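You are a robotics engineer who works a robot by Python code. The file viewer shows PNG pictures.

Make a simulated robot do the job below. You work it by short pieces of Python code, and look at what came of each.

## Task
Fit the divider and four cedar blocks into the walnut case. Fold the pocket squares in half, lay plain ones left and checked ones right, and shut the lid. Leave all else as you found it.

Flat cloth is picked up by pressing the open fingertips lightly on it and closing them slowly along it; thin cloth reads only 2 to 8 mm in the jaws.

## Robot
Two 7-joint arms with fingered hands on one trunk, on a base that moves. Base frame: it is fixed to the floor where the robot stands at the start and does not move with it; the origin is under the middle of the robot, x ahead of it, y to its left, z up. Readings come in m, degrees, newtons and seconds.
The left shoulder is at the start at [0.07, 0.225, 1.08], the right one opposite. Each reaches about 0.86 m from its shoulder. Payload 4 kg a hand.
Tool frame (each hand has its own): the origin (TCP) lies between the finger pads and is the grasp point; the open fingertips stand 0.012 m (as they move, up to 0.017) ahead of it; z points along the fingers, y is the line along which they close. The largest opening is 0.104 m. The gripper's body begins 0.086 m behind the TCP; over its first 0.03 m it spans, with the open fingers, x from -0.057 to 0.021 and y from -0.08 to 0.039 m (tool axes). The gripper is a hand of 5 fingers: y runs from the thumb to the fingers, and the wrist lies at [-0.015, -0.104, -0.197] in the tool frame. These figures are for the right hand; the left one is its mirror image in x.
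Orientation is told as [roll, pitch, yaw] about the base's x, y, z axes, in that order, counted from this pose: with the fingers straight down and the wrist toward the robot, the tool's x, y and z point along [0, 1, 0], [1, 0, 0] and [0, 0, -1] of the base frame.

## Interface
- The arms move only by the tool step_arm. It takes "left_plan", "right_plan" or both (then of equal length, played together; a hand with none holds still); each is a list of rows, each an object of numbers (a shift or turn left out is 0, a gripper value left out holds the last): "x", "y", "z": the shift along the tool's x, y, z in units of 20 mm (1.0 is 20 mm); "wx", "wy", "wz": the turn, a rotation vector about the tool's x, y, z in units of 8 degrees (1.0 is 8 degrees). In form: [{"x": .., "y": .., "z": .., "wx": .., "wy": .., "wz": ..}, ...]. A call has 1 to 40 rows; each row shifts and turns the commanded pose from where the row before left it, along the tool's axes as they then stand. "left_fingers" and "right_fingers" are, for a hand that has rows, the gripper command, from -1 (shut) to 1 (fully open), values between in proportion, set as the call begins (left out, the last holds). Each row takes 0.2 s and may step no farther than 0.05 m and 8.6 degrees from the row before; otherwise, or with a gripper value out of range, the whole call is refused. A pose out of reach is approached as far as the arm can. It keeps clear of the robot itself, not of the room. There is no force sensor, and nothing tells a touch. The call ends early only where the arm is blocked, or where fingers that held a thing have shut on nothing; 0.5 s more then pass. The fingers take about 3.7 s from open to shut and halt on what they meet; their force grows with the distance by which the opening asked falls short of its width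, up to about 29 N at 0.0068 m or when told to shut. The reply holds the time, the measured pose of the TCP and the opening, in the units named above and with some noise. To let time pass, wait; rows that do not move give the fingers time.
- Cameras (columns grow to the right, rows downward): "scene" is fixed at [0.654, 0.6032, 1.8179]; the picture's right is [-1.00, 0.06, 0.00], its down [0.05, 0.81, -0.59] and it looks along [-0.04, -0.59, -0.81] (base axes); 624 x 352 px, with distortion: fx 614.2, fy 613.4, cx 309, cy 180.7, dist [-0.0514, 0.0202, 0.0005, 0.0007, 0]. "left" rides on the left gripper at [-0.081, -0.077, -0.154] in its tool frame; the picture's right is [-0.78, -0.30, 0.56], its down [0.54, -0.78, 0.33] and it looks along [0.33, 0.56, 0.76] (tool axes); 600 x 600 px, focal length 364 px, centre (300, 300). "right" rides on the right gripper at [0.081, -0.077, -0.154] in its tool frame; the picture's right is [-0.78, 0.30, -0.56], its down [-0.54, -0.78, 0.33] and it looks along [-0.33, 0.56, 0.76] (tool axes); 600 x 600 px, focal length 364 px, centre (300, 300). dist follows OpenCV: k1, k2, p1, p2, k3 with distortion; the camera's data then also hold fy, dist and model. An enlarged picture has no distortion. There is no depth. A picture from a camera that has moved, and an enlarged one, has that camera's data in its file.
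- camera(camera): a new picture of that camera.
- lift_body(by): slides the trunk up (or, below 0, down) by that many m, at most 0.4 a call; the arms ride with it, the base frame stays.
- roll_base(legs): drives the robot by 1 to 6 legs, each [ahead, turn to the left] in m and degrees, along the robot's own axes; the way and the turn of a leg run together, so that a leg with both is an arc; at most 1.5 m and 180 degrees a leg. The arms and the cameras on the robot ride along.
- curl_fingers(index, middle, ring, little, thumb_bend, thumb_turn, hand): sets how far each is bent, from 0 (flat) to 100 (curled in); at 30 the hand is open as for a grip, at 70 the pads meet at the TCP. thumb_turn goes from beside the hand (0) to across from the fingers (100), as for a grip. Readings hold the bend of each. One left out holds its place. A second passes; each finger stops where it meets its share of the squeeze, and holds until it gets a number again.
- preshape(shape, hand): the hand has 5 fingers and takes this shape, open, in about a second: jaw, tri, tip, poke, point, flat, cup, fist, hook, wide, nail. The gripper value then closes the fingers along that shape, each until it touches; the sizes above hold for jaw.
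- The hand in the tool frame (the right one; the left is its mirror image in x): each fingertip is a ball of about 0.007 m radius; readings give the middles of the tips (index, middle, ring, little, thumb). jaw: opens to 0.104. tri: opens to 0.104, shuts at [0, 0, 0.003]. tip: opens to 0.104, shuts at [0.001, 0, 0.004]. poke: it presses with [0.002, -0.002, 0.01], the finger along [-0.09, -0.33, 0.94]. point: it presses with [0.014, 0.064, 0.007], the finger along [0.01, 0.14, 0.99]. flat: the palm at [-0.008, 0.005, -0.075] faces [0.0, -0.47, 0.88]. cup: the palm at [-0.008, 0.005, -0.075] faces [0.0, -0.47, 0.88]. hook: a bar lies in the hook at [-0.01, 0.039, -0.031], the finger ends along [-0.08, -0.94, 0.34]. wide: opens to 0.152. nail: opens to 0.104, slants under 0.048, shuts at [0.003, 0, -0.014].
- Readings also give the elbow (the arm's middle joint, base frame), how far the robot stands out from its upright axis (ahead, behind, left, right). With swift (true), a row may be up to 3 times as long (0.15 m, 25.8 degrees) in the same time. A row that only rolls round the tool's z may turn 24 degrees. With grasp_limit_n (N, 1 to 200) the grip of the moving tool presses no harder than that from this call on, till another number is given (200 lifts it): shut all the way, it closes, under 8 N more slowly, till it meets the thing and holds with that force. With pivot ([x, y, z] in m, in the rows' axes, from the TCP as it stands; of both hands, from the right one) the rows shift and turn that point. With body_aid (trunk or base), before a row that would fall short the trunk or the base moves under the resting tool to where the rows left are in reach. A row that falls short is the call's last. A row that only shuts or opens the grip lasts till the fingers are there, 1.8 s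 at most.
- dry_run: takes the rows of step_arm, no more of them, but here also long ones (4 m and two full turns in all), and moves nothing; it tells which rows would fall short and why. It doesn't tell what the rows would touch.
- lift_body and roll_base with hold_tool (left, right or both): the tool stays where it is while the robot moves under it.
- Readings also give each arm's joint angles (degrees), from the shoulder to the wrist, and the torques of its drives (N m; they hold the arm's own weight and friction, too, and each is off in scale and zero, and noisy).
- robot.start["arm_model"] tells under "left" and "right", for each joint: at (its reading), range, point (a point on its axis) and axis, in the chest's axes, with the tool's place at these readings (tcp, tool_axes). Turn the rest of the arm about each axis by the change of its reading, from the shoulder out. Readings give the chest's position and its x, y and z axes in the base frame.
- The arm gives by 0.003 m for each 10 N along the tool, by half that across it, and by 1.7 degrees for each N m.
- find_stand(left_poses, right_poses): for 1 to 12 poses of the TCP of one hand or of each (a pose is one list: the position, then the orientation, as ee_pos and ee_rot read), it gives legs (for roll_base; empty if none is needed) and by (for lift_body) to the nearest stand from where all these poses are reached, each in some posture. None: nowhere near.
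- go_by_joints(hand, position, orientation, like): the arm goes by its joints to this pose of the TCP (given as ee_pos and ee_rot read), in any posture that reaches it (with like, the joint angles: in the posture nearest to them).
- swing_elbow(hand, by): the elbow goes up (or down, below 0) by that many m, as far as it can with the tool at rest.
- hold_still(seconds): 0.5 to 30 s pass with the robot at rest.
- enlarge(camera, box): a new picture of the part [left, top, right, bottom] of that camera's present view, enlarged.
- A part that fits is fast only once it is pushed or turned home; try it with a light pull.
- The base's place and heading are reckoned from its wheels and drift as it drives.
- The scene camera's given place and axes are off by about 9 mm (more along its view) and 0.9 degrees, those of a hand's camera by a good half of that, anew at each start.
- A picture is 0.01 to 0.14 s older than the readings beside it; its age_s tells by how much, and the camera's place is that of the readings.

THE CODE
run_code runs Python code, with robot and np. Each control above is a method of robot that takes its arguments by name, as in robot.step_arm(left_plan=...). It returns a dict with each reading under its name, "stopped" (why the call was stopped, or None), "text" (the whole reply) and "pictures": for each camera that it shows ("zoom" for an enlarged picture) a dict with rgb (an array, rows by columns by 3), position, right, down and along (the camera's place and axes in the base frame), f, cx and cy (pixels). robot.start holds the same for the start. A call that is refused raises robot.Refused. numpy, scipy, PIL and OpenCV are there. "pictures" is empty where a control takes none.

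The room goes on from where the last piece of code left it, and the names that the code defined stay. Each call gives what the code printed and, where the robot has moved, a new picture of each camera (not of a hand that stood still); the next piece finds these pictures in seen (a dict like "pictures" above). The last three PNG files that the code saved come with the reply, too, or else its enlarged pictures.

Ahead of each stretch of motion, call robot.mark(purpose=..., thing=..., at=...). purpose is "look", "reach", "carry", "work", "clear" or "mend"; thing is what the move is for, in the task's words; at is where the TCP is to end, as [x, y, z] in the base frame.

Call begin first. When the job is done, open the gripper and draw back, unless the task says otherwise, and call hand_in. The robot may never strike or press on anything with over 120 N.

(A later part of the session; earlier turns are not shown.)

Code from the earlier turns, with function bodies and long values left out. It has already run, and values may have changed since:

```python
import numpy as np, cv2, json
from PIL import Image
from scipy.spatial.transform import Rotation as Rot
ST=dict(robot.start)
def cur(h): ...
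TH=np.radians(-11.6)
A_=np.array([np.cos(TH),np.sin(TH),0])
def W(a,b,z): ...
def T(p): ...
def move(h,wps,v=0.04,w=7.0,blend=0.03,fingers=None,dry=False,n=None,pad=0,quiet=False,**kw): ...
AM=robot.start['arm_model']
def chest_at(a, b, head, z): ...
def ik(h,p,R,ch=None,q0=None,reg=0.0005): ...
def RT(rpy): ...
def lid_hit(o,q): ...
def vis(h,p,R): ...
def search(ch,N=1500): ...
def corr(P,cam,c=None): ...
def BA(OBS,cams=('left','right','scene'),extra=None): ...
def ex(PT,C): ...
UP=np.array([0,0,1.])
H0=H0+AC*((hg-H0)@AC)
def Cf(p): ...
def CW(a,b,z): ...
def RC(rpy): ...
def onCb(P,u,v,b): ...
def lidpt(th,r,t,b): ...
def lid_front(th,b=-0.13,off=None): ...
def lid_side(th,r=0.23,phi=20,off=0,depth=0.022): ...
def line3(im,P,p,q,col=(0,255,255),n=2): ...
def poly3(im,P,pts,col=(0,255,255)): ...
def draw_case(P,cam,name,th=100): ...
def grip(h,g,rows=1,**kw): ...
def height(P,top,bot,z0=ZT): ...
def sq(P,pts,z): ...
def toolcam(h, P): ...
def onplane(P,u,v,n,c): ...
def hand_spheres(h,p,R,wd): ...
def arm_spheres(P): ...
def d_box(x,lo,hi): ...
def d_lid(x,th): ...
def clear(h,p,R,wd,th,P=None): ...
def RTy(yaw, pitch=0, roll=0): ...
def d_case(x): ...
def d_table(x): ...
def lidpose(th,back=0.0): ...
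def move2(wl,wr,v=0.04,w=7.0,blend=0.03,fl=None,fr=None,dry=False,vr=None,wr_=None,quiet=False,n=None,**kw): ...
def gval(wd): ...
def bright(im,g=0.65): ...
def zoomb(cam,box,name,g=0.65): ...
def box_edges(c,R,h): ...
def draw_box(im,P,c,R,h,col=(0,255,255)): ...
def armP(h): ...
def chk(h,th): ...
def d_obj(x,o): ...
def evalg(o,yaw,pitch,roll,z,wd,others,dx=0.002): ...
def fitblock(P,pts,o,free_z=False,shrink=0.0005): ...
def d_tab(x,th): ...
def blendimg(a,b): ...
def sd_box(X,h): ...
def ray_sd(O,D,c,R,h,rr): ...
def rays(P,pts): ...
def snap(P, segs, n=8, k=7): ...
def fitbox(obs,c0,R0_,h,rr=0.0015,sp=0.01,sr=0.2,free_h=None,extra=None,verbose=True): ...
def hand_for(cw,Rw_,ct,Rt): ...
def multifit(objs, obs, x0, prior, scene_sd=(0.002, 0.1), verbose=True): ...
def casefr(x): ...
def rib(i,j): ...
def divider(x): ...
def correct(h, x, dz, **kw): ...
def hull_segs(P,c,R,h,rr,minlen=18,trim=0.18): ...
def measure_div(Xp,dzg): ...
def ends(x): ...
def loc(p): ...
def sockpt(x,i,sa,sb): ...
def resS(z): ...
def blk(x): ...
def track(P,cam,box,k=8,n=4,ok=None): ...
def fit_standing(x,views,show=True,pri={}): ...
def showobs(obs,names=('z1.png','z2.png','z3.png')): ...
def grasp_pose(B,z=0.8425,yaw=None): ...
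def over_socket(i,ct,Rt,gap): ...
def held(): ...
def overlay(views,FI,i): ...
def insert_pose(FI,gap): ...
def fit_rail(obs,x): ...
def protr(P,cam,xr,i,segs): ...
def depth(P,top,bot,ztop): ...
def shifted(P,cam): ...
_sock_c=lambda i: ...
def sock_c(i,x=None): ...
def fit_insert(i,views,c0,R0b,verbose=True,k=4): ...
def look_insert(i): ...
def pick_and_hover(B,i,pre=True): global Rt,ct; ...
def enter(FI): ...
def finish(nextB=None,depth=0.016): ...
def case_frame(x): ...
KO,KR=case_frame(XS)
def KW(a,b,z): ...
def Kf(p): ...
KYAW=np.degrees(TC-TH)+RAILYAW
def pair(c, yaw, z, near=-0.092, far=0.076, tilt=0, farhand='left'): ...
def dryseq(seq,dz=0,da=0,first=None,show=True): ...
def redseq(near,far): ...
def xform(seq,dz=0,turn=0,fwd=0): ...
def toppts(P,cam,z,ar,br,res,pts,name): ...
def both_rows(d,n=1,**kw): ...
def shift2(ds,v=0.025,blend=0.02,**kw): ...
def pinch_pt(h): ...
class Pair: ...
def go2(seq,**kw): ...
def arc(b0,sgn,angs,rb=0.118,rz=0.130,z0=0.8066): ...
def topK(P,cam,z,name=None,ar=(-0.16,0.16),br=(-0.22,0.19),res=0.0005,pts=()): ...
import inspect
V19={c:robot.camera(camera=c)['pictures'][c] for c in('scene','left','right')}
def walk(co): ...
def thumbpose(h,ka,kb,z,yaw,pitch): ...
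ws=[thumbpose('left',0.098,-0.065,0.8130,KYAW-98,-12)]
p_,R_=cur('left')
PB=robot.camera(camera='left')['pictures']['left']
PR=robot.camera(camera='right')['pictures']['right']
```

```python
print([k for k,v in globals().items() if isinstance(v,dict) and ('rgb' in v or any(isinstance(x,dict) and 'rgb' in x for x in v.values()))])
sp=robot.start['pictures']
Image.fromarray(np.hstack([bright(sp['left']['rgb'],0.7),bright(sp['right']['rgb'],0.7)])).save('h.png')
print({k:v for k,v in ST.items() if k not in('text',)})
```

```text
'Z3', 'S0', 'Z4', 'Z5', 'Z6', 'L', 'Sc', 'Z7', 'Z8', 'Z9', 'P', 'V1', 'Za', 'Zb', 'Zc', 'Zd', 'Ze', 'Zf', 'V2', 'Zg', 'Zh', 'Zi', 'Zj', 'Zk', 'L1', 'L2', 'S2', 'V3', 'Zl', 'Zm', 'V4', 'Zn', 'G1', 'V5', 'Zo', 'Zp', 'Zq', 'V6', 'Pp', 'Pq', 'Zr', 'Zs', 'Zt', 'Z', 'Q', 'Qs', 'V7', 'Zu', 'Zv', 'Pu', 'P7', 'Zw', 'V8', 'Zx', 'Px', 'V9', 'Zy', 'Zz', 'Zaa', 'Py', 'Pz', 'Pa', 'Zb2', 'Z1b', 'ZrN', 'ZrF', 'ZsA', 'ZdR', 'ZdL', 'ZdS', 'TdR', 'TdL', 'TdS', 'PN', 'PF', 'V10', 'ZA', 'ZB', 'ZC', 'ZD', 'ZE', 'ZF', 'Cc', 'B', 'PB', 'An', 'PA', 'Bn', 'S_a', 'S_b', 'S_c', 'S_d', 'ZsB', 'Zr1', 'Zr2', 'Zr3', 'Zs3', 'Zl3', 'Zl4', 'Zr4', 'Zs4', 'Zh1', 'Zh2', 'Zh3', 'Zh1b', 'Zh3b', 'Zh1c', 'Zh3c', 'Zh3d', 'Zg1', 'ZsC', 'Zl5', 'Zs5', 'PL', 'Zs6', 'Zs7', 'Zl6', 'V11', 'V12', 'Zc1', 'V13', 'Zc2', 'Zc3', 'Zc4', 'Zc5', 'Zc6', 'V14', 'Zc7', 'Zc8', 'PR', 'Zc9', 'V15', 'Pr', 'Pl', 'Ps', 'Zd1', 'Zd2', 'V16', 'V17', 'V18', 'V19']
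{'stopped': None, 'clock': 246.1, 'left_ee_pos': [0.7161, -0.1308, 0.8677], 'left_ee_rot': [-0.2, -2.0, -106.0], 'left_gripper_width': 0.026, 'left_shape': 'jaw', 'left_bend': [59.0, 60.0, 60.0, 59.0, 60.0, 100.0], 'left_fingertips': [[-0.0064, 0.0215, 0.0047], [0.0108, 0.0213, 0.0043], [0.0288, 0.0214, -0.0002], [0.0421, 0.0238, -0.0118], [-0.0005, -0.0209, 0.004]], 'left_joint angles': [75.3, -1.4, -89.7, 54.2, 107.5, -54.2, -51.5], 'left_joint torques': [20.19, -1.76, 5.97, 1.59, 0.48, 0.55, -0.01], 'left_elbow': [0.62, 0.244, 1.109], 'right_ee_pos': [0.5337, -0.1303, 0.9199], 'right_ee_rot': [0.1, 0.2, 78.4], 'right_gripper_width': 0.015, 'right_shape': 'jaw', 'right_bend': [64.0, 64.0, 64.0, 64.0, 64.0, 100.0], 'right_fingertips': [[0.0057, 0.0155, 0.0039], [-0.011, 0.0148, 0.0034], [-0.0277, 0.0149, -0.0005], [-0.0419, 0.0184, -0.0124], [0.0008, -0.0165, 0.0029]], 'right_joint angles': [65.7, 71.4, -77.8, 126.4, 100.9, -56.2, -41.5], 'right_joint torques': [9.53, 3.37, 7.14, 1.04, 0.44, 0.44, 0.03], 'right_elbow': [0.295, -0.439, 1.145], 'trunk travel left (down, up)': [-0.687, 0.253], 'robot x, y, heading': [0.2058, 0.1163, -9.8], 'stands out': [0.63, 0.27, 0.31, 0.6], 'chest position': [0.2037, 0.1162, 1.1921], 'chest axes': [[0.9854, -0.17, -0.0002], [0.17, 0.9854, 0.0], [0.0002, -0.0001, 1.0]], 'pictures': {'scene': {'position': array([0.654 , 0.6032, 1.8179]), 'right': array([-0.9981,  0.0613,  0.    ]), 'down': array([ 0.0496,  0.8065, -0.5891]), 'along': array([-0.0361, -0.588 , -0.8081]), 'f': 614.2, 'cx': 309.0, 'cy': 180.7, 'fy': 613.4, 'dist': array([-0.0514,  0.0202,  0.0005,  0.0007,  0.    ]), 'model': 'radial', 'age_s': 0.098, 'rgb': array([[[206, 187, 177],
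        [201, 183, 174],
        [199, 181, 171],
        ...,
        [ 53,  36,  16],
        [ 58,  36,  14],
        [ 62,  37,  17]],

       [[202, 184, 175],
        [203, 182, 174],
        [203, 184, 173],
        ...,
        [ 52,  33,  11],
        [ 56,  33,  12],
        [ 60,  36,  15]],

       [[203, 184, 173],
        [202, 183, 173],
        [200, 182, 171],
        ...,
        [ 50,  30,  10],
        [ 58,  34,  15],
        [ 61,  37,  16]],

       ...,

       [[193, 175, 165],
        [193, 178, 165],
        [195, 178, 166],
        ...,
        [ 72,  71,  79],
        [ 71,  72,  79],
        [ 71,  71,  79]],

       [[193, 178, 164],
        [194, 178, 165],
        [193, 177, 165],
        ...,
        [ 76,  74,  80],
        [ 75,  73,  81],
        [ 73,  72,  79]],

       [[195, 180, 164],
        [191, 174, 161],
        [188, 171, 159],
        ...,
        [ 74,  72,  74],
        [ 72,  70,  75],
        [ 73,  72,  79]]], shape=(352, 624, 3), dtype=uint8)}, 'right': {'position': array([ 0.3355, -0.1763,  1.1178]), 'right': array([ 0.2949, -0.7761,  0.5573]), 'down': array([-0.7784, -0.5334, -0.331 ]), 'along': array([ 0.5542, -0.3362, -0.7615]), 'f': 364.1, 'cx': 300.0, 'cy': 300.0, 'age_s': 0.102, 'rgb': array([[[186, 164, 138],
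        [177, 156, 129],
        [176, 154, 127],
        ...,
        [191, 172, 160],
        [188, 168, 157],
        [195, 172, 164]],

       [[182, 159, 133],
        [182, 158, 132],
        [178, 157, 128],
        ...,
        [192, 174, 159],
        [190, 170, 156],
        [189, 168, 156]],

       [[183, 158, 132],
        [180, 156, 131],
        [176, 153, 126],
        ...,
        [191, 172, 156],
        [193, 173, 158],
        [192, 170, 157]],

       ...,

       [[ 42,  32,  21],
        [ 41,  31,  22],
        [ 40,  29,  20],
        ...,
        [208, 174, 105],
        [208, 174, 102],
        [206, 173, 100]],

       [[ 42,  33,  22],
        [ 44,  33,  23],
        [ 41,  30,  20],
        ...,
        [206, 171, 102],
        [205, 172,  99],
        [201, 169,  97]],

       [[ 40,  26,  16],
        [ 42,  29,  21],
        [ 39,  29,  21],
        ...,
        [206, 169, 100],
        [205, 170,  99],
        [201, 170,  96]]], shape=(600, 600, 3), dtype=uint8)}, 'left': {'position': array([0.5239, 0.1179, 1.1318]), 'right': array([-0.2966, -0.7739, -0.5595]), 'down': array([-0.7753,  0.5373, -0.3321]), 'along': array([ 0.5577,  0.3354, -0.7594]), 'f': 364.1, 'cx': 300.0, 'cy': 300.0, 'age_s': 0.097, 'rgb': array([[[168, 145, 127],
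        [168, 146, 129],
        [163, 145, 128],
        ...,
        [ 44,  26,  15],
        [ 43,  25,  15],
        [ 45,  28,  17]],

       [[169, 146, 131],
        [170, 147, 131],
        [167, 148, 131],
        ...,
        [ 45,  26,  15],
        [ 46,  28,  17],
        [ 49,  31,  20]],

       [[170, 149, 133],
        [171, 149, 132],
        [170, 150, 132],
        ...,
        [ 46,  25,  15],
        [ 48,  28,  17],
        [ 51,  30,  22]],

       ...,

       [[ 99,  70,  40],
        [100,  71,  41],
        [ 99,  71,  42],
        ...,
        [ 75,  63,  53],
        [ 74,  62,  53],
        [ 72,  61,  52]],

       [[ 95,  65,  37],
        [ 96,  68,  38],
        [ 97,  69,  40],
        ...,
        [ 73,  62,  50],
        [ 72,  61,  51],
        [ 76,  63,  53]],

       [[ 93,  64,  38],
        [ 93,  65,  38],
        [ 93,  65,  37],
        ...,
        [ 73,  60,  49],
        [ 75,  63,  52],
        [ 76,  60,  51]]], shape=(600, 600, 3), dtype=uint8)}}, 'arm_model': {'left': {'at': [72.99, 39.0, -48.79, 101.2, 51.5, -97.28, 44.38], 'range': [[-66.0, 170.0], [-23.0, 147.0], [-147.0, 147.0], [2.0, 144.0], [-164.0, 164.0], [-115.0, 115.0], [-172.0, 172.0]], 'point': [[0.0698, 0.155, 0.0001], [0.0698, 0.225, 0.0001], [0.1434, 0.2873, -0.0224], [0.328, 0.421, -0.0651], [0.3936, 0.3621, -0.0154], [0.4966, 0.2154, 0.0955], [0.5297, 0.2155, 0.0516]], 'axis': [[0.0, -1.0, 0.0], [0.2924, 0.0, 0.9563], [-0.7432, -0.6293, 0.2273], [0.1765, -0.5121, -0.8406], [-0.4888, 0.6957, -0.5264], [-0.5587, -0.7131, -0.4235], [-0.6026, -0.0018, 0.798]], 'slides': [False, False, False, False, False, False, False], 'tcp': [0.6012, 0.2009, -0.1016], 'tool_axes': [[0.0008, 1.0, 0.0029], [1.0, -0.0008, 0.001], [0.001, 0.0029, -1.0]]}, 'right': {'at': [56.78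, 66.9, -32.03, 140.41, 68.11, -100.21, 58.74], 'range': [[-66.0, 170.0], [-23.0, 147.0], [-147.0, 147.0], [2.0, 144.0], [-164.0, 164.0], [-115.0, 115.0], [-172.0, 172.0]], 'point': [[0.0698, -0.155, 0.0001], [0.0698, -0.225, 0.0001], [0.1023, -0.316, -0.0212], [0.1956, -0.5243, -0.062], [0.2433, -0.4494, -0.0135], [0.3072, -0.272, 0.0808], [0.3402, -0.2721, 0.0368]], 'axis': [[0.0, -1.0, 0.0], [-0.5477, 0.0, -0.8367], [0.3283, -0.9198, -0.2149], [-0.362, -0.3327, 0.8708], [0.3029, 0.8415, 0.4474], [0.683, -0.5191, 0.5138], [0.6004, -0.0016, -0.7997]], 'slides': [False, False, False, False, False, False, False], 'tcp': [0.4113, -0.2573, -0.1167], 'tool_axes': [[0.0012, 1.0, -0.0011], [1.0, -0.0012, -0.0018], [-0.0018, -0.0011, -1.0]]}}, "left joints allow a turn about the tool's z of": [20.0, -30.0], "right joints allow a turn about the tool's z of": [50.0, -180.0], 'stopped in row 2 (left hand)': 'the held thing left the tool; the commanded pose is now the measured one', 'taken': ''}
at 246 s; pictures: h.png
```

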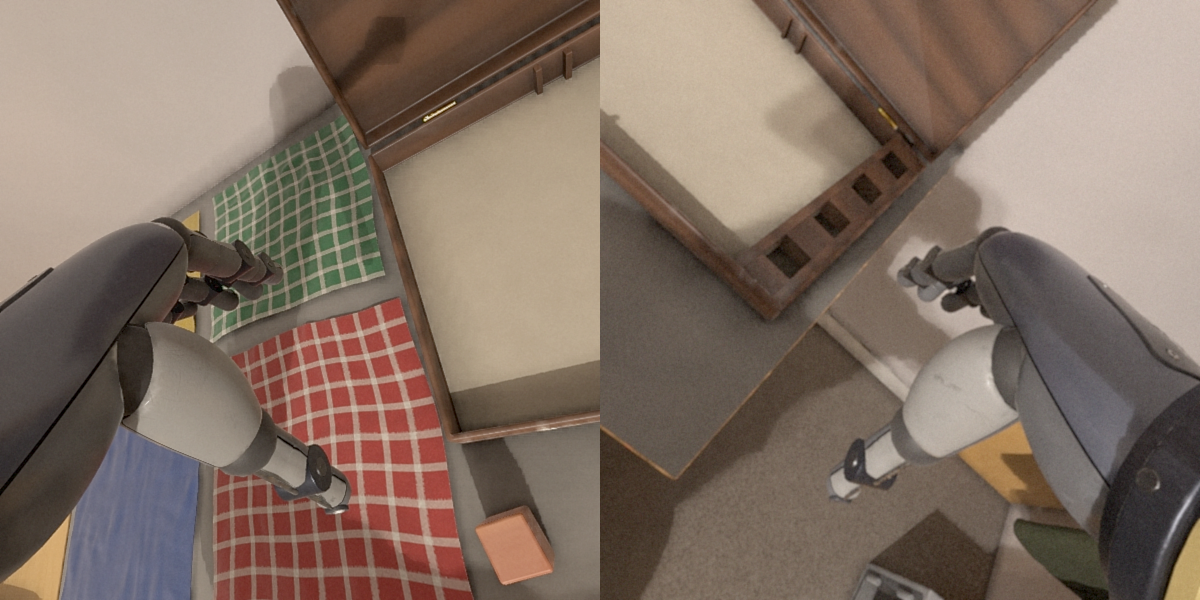

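```python
ims=[]
for nm in ['V11','V12','V13','V14','V15','V16','V17','V18']:
    v_=globals()[nm];print(nm,list(v_.keys()),np.round(T(v_['right']['position']),2) if 'right' in v_ and isinstance(v_['right'],dict) else '')
    if 'right' in v_ and isinstance(v_['right'],dict): ims.append(cv2.resize(bright(v_['right']['rgb'],0.7),(450,450)))
while len(ims)<8: ims.append(np.zeros((450,450,3),np.uint8))
Image.fromarray(np.vstack([np.hstack(ims[:4]),np.hstack(ims[4:8])])).save('h.png')
```

```text
V11 ['left'] 
V12 ['scene', 'right', 'left'] [0.35 0.36 1.01]
V13 ['scene', 'right', 'left'] [0.35 0.36 0.97]
V14 ['scene', 'right', 'left'] [0.38 0.36 1.1 ]
V15 ['scene', 'right', 'left'] [ 0.47 -0.01  1.11]
V16 ['scene', 'right', 'left'] [ 0.48 -0.07  1.05]
V17 ['scene', 'right', 'left'] [ 0.48 -0.1   0.99]
V18 ['scene', 'right', 'left'] [ 0.47 -0.1   1.07]
at 246 s; pictures: h.png
```

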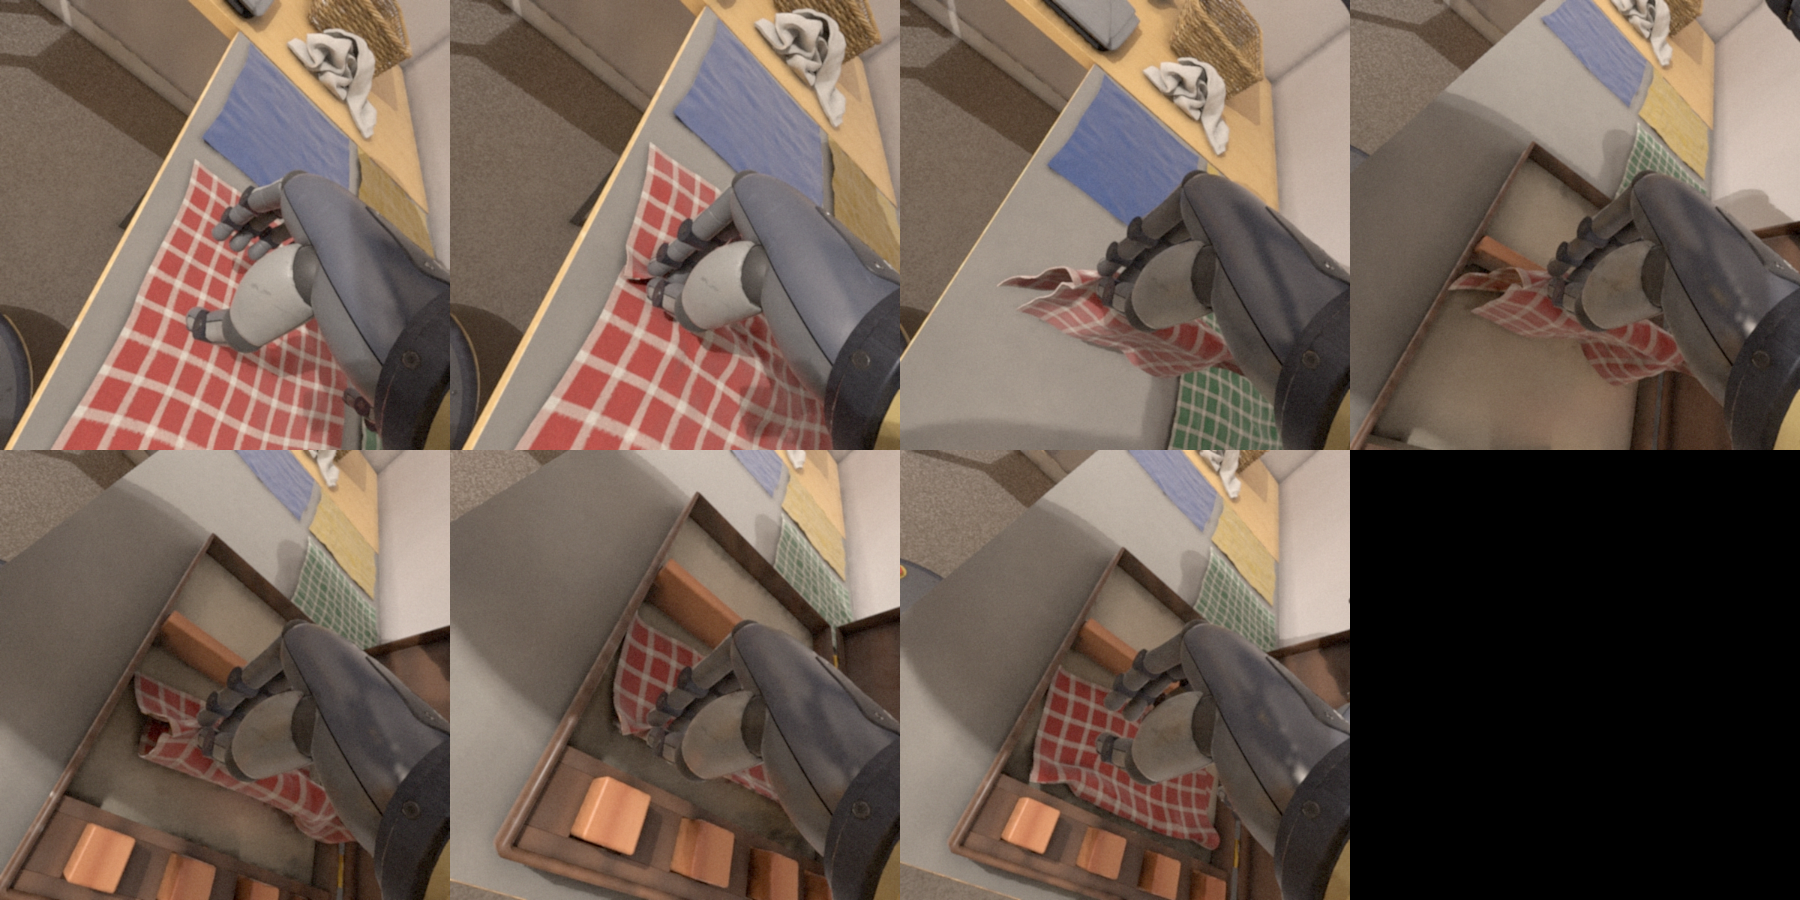

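```python
def tippose(h,i,ka,kb,z,Rr_):
    t_=np.array(ST[h+'_fingertips'][i]);return KW(ka,kb,z)-Rr_@t_,Rr_
Rp=RTy(KYAW-92,pitch=3)
robot.mark(purpose='mend',thing='red checked pocket square: even out the fold',at=tippose('left',1,0.088,-0.143,0.8138,Rp)[0].tolist())
ws=[tippose('left',1,0.086,-0.114,0.835,Rp),tippose('left',1,0.086,-0.120,0.8138,Rp),tippose('left',1,0.088,-0.143,0.8138,Rp)]
r=move('left',ws,v=0.007,blend=0.003)
p_,R_=cur('left');print(np.round([Kf(p_+R_@np.array(t_)) for t_ in ST['left_fingertips']],4))
PB=robot.camera(camera='left')['pictures']['left'];PR=robot.camera(camera='right')['pictures']['right']
Image.fromarray(np.hstack([topK(PB,'left',0.810),topK(PR,'right',0.810)])).save('k.png')
zoomb('right',[290,370,470,550],'z1.png',0.6)
```

```text
left pos [ 0.7084 -0.169   0.8194] T [ 0.7279 -0.0231  0.8194] rot [0.3, 2.6, -103.8] w 0.0278 q [72.3, -13.5, -93.5, 37.9, 106.0, -52.7, -52.9] elb [0.591, 0.18, 1.095]
stopped None clock 249.0 chest [0.2037, 0.1162, 1.1925] base [0.2058, 0.1163, -9.8]
[[ 0.0714 -0.1437  0.8137]
 [ 0.0886 -0.1434  0.8142]
 [ 0.1065 -0.1451  0.8188]
 [ 0.1196 -0.1485  0.8303]
 [ 0.0797 -0.1001  0.8174]]
at 251 s; pictures: scene, left, k.png, z1.png
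```

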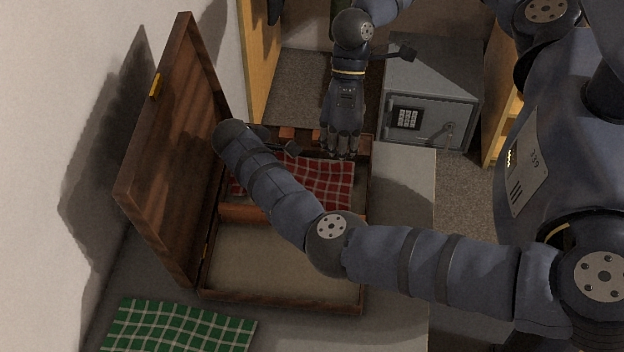

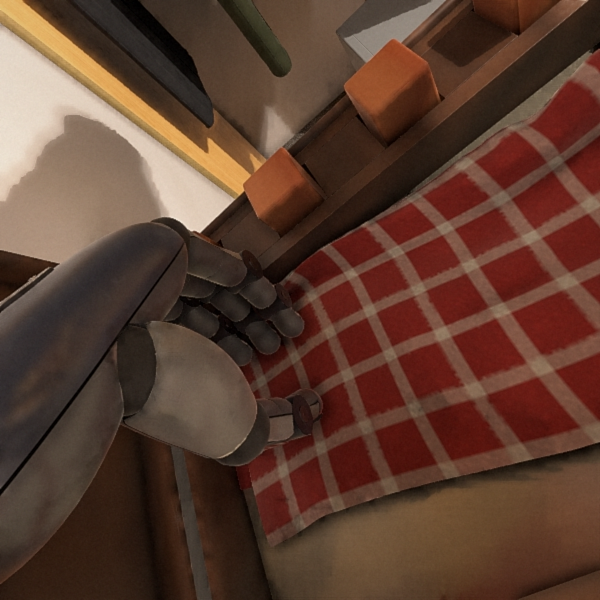

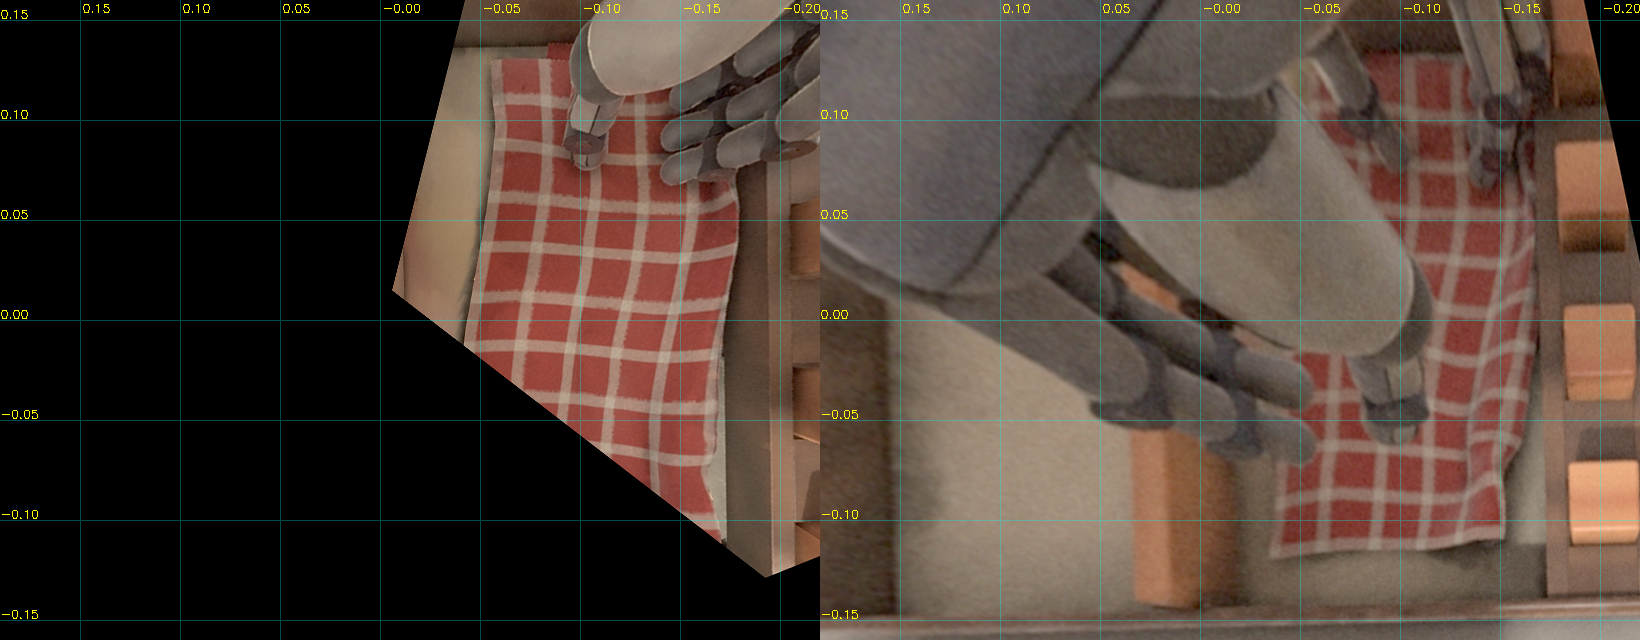

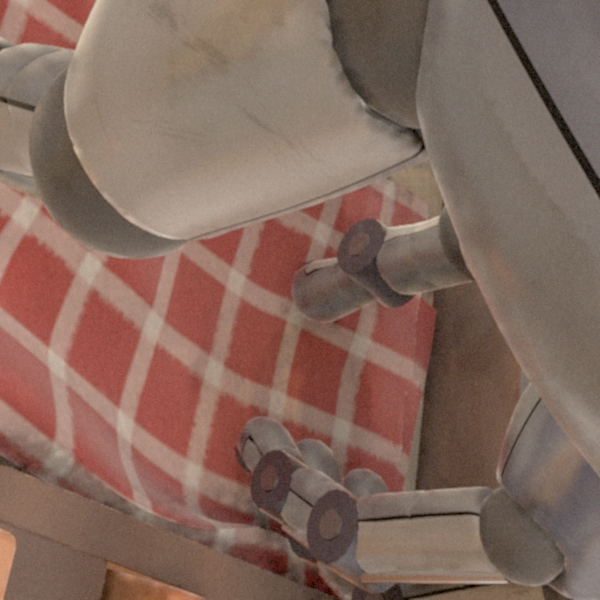

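```python
Rp2=RTy(KYAW-92,pitch=0)
r=move('left',[tippose('left',1,0.089,-0.153,0.8137,Rp2)],n=4,quiet=True)
PA=robot.camera(camera='left')['pictures']['left']
robot.mark(purpose='clear',thing='red checked pocket square',at=KW(0.07,-0.10,0.90).tolist())
p_,R_=cur('left')
r=move('left',[(p_+UP*0.04,R_),(KW(0.07,-0.10,0.90),RTy(KYAW-90))],v=0.02)
PB=robot.camera(camera='left')['pictures']['left'];PR=robot.camera(camera='right')['pictures']['right']
Image.fromarray(np.hstack([topK(PA,'left',0.810)[:,300:],topK(PB,'left',0.810)[:,300:],topK(PR,'right',0.810)[:,300:]])).save('k.png')
zoomb('right',[290,370,470,550],'z1.png',0.6)
```

```text
left pos [ 0.7036 -0.1465  0.8993] T [ 0.7187 -0.002   0.8993] rot [0.1, 0.3, -101.7] w 0.0286 q [80.4, -2.3, -92.7, 59.1, 104.9, -52.3, -38.6] elb [0.624, 0.238, 1.137]
stopped None clock 256.4 chest [0.2036, 0.1159, 1.1929] base [0.2058, 0.1163, -9.8]
at 256 s; pictures: scene, left, k.png, z1.png
```

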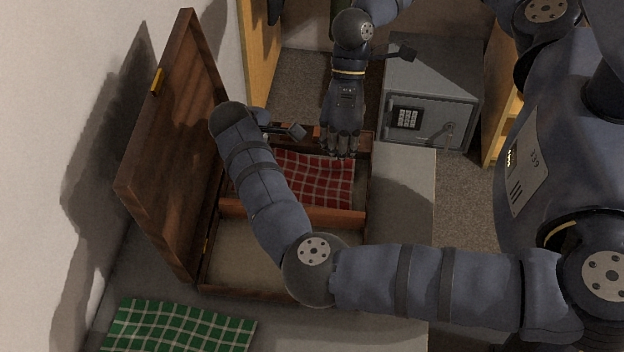

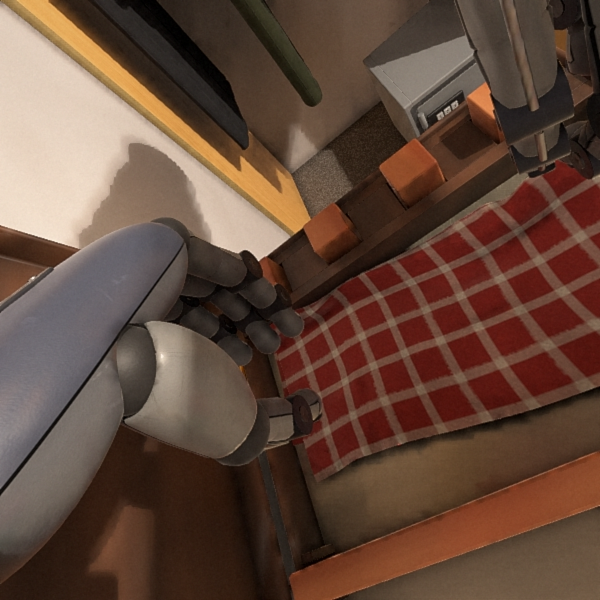

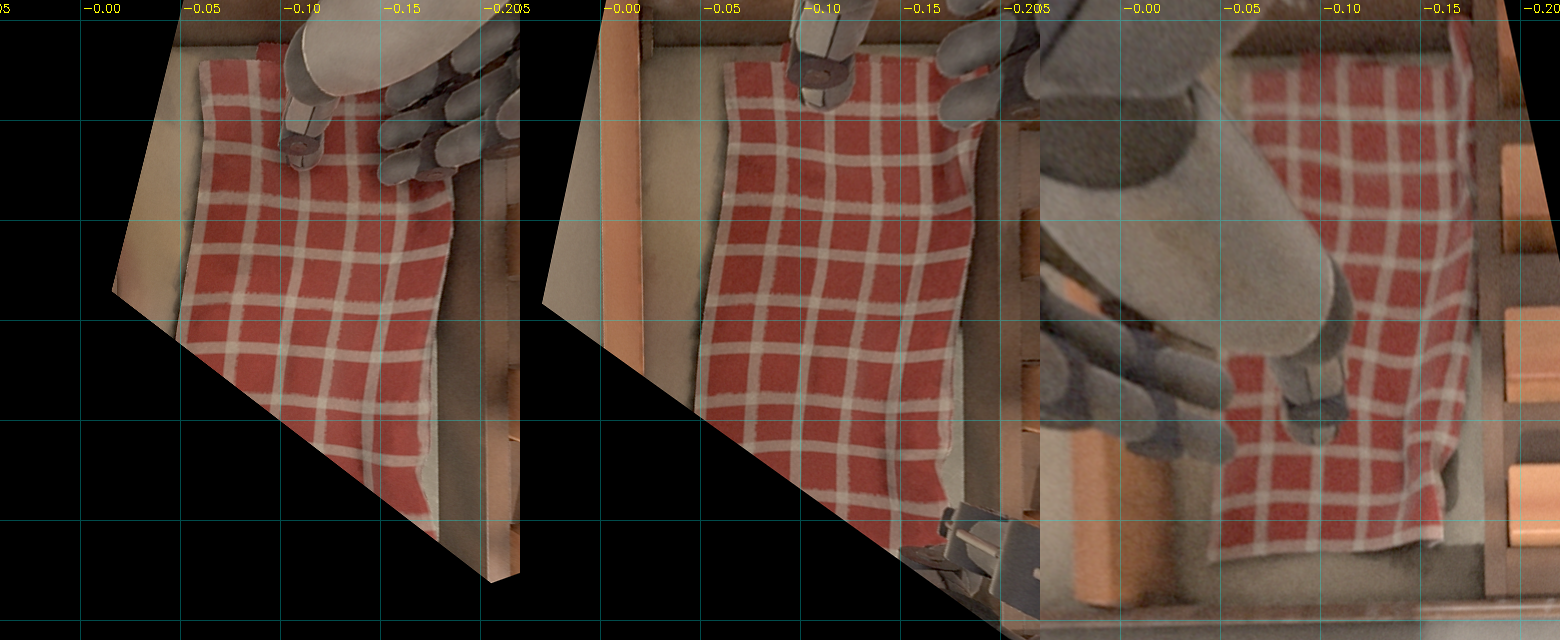

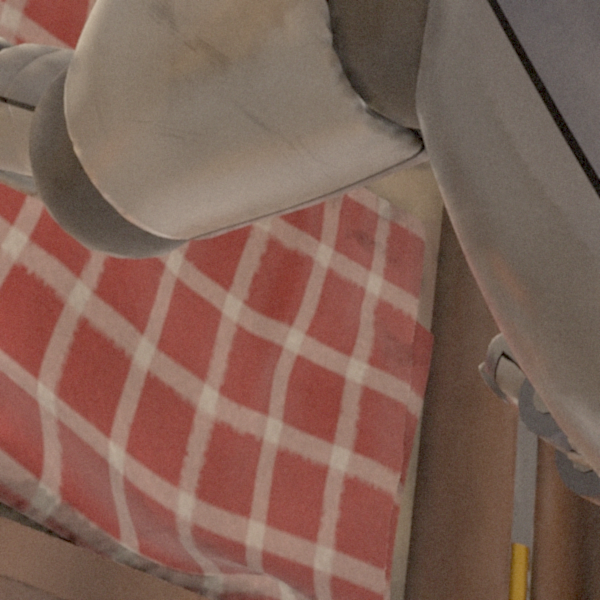

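```python
PS=robot.camera(camera='scene')['pictures']['scene']
ims=[topK(P_,c_,0.8525,br=(-0.25,0.19),ar=(-0.18,0.18)) for P_,c_ in((PB,'left'),(PR,'right'))]
Image.fromarray(np.hstack(ims)).save('k.png')
ims=[topK(P_,c_,0.836,br=(-0.25,0.19),ar=(-0.18,0.18)) for P_,c_ in((PS,'scene'),(PR,'right'))]
Image.fromarray(np.hstack(ims)).save('k2.png')
ims=[topK(P_,c_,0.836,br=(-0.25,0.19),ar=(-0.18,0.18)) for P_,c_ in((V19['scene'],'scene'),(V19['right'],'right'))]
Image.fromarray(np.hstack(ims)).save('k3.png')
print(T(KO),KYAW,T(H0))
```

```text
[0.6496 0.0997 0.    ] -0.09999999999999942 [0.7998 0.1023 0.8385]
at 256 s; pictures: k.png, k2.png, k3.png
```

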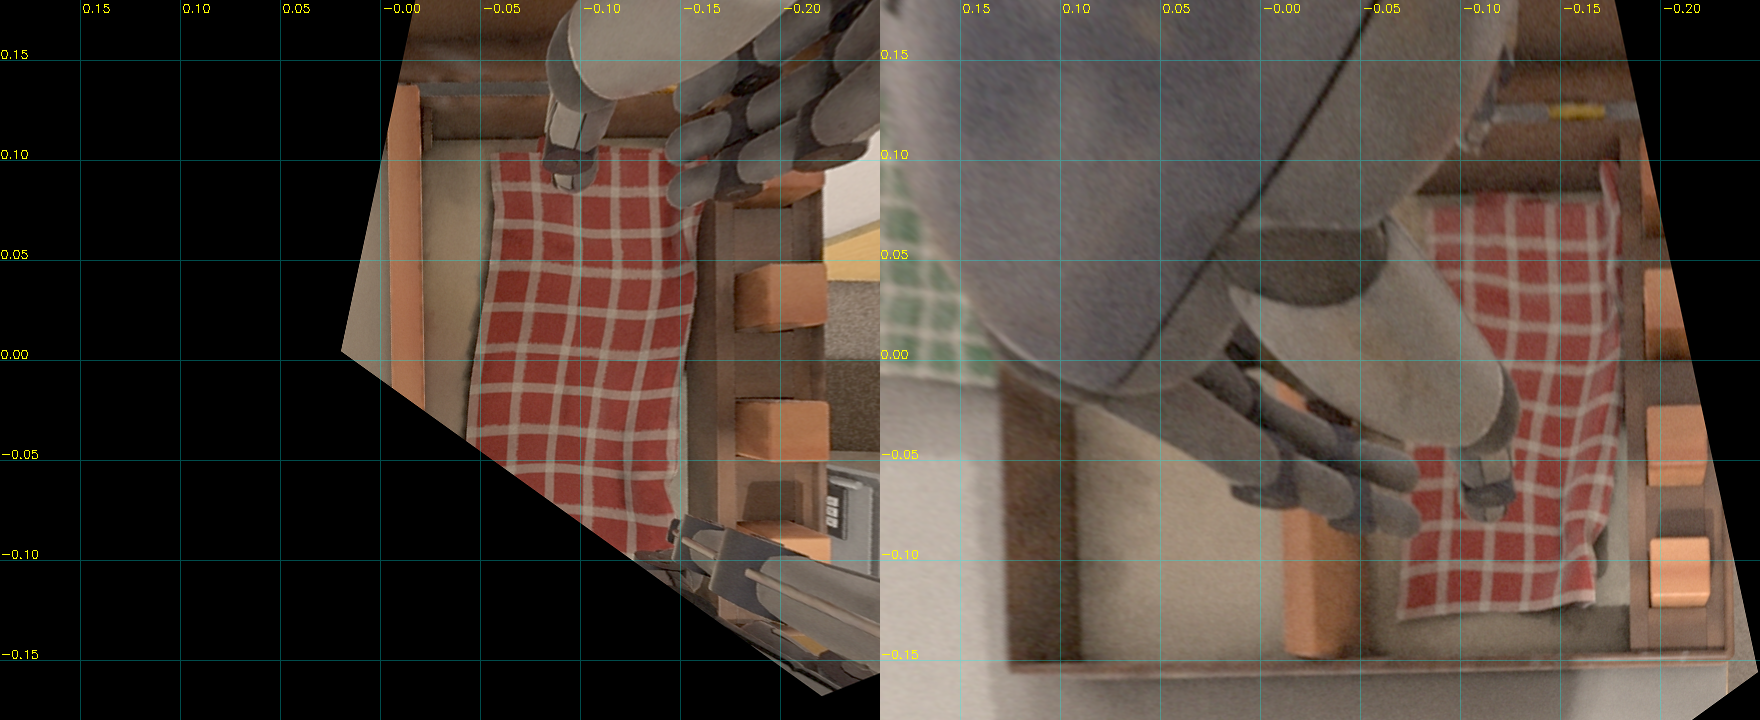

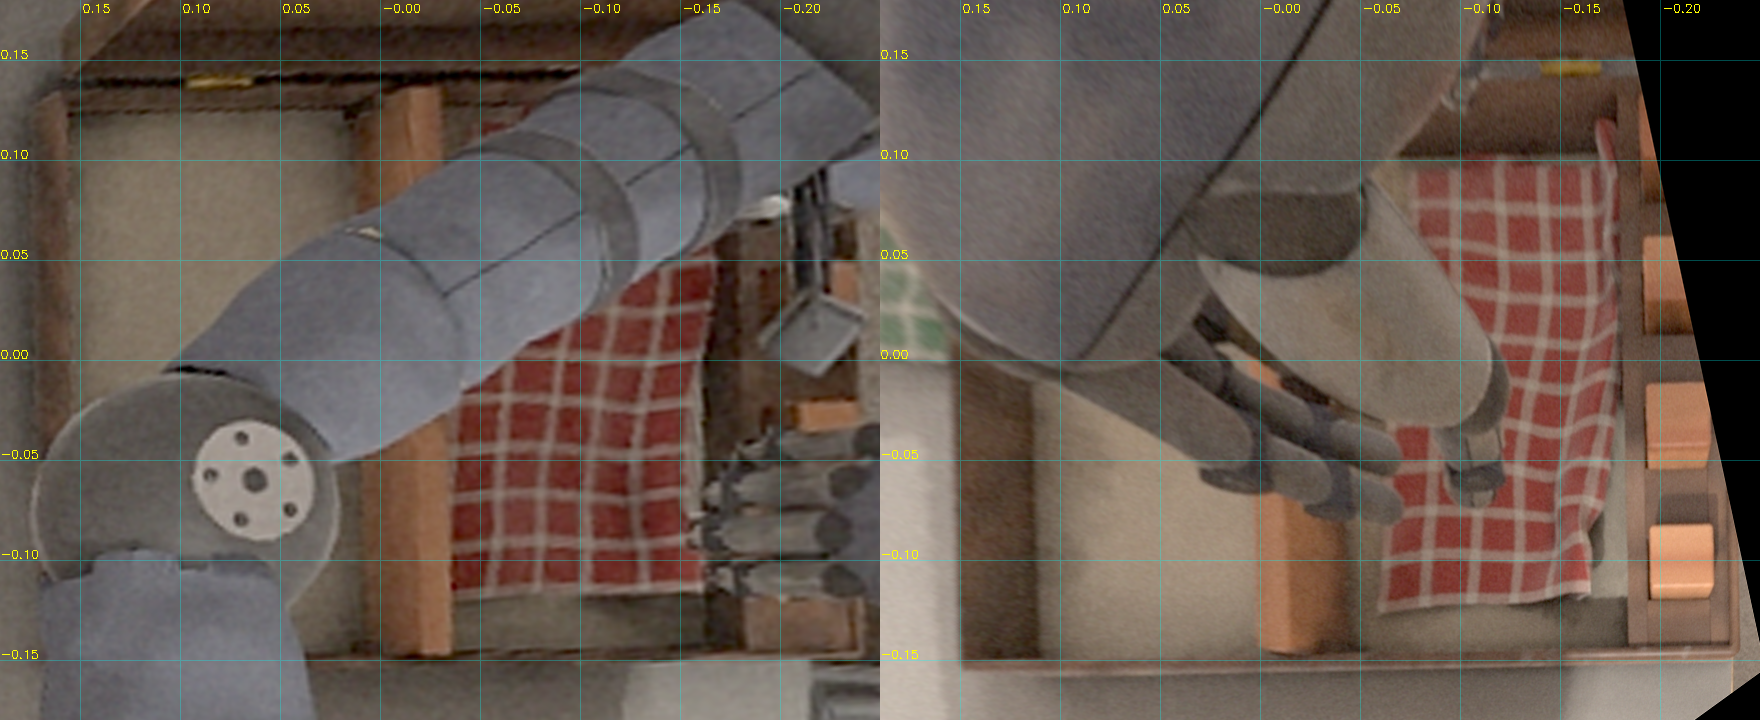

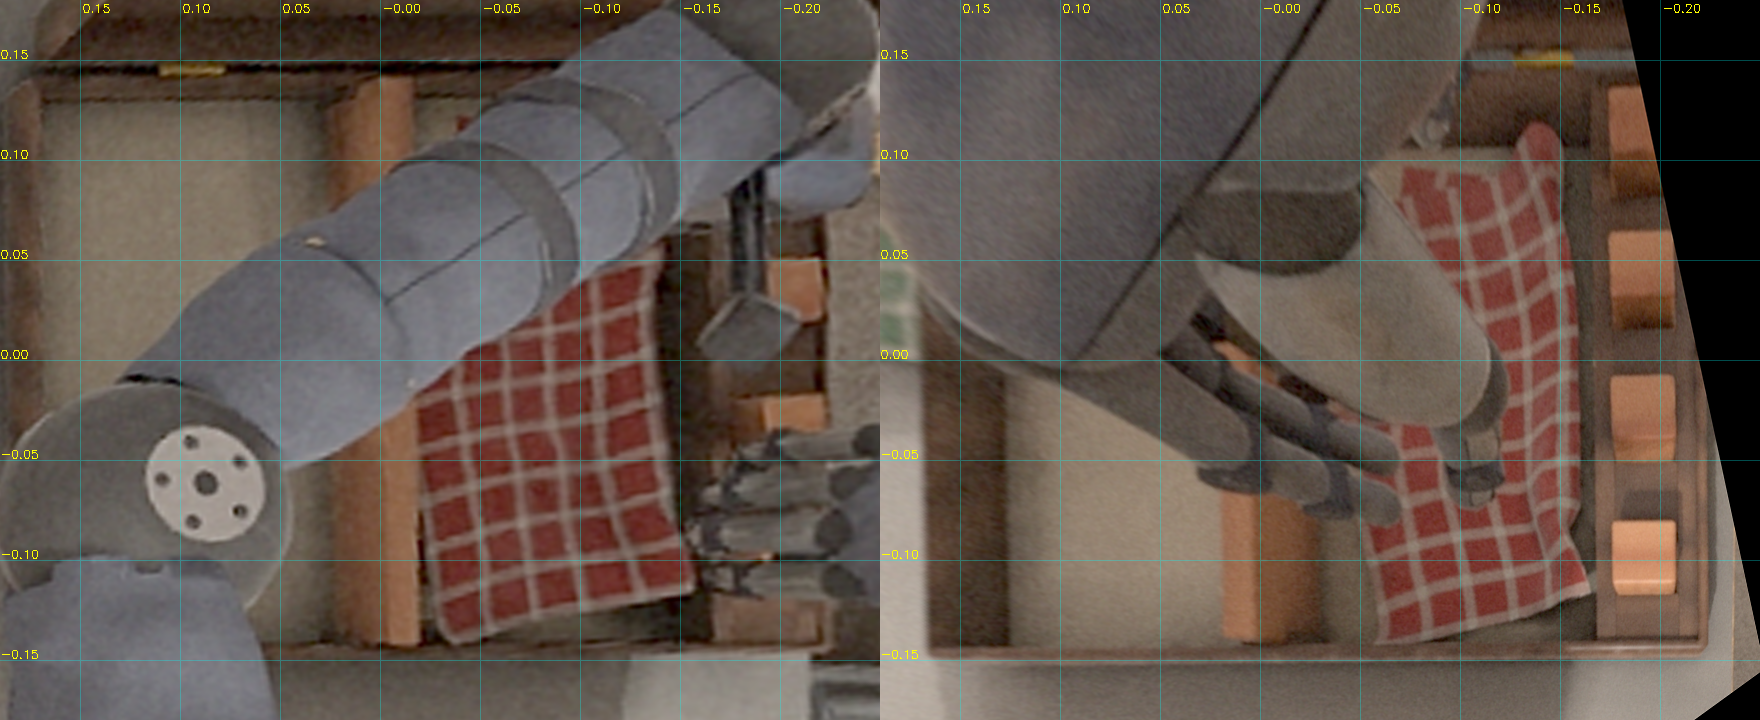

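```python
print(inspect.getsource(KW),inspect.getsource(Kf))
KO=KW(-0.0057,-0.016,0.0);KYAW=KYAW+0.8;KR=Rot.from_euler('z',TH+np.radians(KYAW)).as_matrix()
print(T(KO),KYAW)
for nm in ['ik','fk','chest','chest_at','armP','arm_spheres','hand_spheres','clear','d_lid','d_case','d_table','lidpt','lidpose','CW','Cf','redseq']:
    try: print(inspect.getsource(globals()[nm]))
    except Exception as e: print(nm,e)
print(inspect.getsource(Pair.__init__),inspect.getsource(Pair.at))
```

```text
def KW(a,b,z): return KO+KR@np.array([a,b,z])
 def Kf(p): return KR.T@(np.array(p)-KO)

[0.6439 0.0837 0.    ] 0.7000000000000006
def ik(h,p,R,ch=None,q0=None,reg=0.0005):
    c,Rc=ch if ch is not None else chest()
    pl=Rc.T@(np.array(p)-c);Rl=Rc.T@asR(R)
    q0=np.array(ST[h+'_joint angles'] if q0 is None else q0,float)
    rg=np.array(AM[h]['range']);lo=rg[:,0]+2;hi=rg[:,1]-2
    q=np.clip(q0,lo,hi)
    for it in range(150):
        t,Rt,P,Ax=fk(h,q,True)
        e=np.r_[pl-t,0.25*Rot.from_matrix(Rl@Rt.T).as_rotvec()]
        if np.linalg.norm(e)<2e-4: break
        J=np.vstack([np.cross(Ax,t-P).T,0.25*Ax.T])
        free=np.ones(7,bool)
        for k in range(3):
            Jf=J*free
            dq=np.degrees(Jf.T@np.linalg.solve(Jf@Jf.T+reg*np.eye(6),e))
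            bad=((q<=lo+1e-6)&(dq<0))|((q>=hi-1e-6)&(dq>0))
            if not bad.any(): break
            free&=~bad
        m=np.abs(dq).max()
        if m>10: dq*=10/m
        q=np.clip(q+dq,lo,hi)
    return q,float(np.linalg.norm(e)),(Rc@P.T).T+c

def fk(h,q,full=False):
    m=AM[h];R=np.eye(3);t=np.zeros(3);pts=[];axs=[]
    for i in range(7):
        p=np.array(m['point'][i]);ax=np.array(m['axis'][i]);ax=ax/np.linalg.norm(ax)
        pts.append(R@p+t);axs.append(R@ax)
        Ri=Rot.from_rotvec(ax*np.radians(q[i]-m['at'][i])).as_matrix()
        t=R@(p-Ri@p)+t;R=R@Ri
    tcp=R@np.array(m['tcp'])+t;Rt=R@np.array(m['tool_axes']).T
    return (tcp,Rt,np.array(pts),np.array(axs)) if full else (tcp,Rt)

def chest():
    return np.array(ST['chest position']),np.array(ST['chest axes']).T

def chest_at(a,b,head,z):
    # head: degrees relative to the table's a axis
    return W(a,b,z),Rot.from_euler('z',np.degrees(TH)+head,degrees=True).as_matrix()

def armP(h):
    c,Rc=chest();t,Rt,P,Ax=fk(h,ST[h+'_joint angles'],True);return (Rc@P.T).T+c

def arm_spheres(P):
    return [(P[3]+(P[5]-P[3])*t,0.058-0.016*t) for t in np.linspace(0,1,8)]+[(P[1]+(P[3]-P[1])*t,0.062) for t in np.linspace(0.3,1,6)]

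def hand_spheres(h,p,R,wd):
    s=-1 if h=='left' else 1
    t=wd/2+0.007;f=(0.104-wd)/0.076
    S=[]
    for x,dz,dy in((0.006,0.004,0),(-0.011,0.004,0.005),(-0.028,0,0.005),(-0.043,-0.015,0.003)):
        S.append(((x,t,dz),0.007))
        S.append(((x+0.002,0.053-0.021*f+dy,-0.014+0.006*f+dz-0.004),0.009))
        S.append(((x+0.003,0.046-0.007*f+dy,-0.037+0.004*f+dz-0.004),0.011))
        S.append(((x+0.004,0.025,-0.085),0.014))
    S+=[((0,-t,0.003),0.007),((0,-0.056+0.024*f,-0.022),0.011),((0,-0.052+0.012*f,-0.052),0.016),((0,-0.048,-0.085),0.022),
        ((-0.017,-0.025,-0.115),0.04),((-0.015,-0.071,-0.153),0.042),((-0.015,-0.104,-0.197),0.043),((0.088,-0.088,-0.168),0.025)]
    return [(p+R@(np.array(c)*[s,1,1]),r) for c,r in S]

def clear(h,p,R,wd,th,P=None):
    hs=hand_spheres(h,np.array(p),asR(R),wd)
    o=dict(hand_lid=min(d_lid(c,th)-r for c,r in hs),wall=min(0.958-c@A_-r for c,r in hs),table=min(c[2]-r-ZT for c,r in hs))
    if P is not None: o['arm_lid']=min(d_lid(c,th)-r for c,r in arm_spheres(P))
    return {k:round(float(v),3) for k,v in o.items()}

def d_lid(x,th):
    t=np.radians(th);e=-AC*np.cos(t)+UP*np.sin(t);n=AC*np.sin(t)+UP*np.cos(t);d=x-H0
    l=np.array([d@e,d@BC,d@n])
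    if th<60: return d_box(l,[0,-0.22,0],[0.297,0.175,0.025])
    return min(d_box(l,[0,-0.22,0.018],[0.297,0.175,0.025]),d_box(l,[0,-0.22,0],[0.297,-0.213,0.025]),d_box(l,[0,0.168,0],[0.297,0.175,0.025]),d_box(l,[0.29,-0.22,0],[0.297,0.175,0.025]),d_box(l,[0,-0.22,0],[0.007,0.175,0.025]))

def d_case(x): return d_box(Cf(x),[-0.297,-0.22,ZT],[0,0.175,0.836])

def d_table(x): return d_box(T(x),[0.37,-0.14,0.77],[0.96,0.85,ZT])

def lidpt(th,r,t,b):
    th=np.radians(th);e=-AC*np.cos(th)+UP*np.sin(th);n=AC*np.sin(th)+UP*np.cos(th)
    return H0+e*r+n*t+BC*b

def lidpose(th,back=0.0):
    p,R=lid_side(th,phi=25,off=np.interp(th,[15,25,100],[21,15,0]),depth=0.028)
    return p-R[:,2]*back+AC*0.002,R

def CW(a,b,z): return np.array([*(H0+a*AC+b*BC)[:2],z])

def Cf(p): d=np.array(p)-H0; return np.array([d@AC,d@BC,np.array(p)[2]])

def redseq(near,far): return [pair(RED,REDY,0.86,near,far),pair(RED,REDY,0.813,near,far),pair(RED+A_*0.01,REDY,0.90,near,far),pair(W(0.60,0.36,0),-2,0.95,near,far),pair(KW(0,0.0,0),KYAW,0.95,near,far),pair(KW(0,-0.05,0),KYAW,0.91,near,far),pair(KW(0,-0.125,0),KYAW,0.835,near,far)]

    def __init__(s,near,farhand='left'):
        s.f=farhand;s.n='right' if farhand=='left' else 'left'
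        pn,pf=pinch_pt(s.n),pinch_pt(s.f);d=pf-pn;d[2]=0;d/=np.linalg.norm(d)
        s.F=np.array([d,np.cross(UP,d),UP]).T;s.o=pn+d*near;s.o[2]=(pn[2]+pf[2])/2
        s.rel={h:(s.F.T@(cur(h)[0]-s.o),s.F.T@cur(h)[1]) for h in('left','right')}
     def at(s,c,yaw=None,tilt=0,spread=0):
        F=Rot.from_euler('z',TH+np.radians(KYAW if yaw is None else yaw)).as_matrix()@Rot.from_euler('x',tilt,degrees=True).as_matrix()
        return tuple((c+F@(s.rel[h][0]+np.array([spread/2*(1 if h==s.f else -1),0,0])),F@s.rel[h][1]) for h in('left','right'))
at 256 s; pictures: none, as the robot has not moved
```

```python
H0=KW(0.149,0,0.8385);AC=KR[:,0].copy();BC=KR[:,1].copy()
GREEN=W(0.808,0.419,0);GY=-3.0
def greenseq(near=-0.092,far=0.074):
    return [pair(GREEN,GY,0.88,near,far),pair(GREEN,GY,0.811,near,far),pair(GREEN-A_*0.02,GY,0.90,near,far),pair(W(0.655,0.38,0),0,0.965,near,far),
            pair(KW(0.005,0.17,0),KYAW,0.975,near,far),pair(KW(0.005,0.048,0),KYAW,0.95,near,far),pair(KW(0.005,-0.04,0),KYAW,0.88,near,far),pair(KW(0.005,-0.12,0),KYAW,0.83,near,far,tilt=-10)]
def armarm(PL_,PR_,sl,sr):
    A1=arm_spheres(PL_)+sl;A2=arm_spheres(PR_)+sr
    return min(np.linalg.norm(c1-c2)-r1-r2 for c1,r1 in A1 for c2,r2 in A2)
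def evalstand(seq,a,b,hd,z,show=False):
    ch=chest_at(a,b,hd,z);q={h:np.array(ST[h+'_joint angles']) for h in('left','right')};worst=0;mm=999;ml=9;ma=9
    for s in seq:
        PP={};row=[]
        for h,(p,R) in zip(('left','right'),s):
            q[h],e,PP[h]=ik(h,p,R,ch,q[h]);worst=max(worst,e)
            rg=np.array(AM[h]['range']);m=np.minimum(q[h]-rg[:,0],rg[:,1]-q[h]);mm=min(mm,m.min())
            ml=min(ml,min(d_lid(c,100)-r for c,r in arm_spheres(PP[h])));row.append((np.round(q[h]).astype(int).tolist(),round(e,3)))
        aa=armarm(PP['left'],PP['right'],hand_spheres('left',*s[0],0.02),hand_spheres('right',*s[1],0.02));ma=min(ma,aa)
        if show: print(row,round(aa,3))
    return round(worst,3),round(mm,1),round(ml,3),round(ma,3)
for st in [(0.24,0.30,-10,1.1),(0.25,0.28,-10,1.1),(0.25,0.28,-5,1.1),(0.25,0.25,-5,1.1),(0.26,0.25,0,1.1),(0.25,0.30,-15,1.1),(0.25,0.28,-10,1.15),(0.25,0.33,-15,1.12)]:
    print(st,evalstand(greenseq(),*st))
evalstand(greenseq(),0.25,0.28,-10,1.1,True)
```

```text
(0.24, 0.3, -10, 1.1) (0.0, np.float64(14.4), np.float64(0.059), np.float64(0.072))
(0.25, 0.28, -10, 1.1) (0.0, np.float64(12.0), np.float64(0.059), np.float64(0.072))
(0.25, 0.28, -5, 1.1) (0.0, np.float64(8.1), np.float64(0.059), np.float64(0.072))
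(0.25, 0.25, -5, 1.1) (0.0, np.float64(7.9), np.float64(0.059), np.float64(0.072))
(0.26, 0.25, 0, 1.1) (0.0, np.float64(2.1), np.float64(0.059), np.float64(0.072))
(0.25, 0.3, -15, 1.1) (0.0, np.float64(15.1), np.float64(0.059), np.float64(0.072))
(0.25, 0.28, -10, 1.15) (0.0, np.float64(11.2), np.float64(0.059), np.float64(0.072))
(0.25, 0.33, -15, 1.12) (0.0, np.float64(16.8), np.float64(0.059), np.float64(0.072))
[([84, 47, -84, 71, 119, -72, -65], 0.0), ([79, -4, -81, 78, 88, -62, -19], 0.0)] 0.072
[([78, 46, -86, 68, 118, -67, -70], 0.0), ([73, -4, -85, 76, 85, -57, -22], 0.0)] 0.072
[([86, 50, -84, 77, 119, -72, -61], 0.0), ([81, -3, -80, 83, 88, -63, -14], 0.0)] 0.072
[([94, 63, -84, 112, 115, -67, -33], 0.0), ([87, 6, -76, 114, 87, -67, 9], 0.0)] 0.072
[([97, 43, -86, 109, 107, -61, -15], 0.0), ([84, 29, -69, 128, 98, -71, -1], 0.0)] 0.072
[([96, 23, -89, 96, 100, -55, -7], 0.0), ([76, 53, -63, 132, 108, -73, -23], 0.0)] 0.072
[([90, 8, -94, 82, 94, -49, -7], 0.0), ([63, 69, -64, 129, 109, -70, -47], 0.0)] 0.072
[([80, -2, -93, 69, 91, -37, -13], 0.0), ([60, 75, -68, 124, 102, -73, -57], 0.0)] 0.072
at 256 s; pictures: none, as the robot has not moved
```

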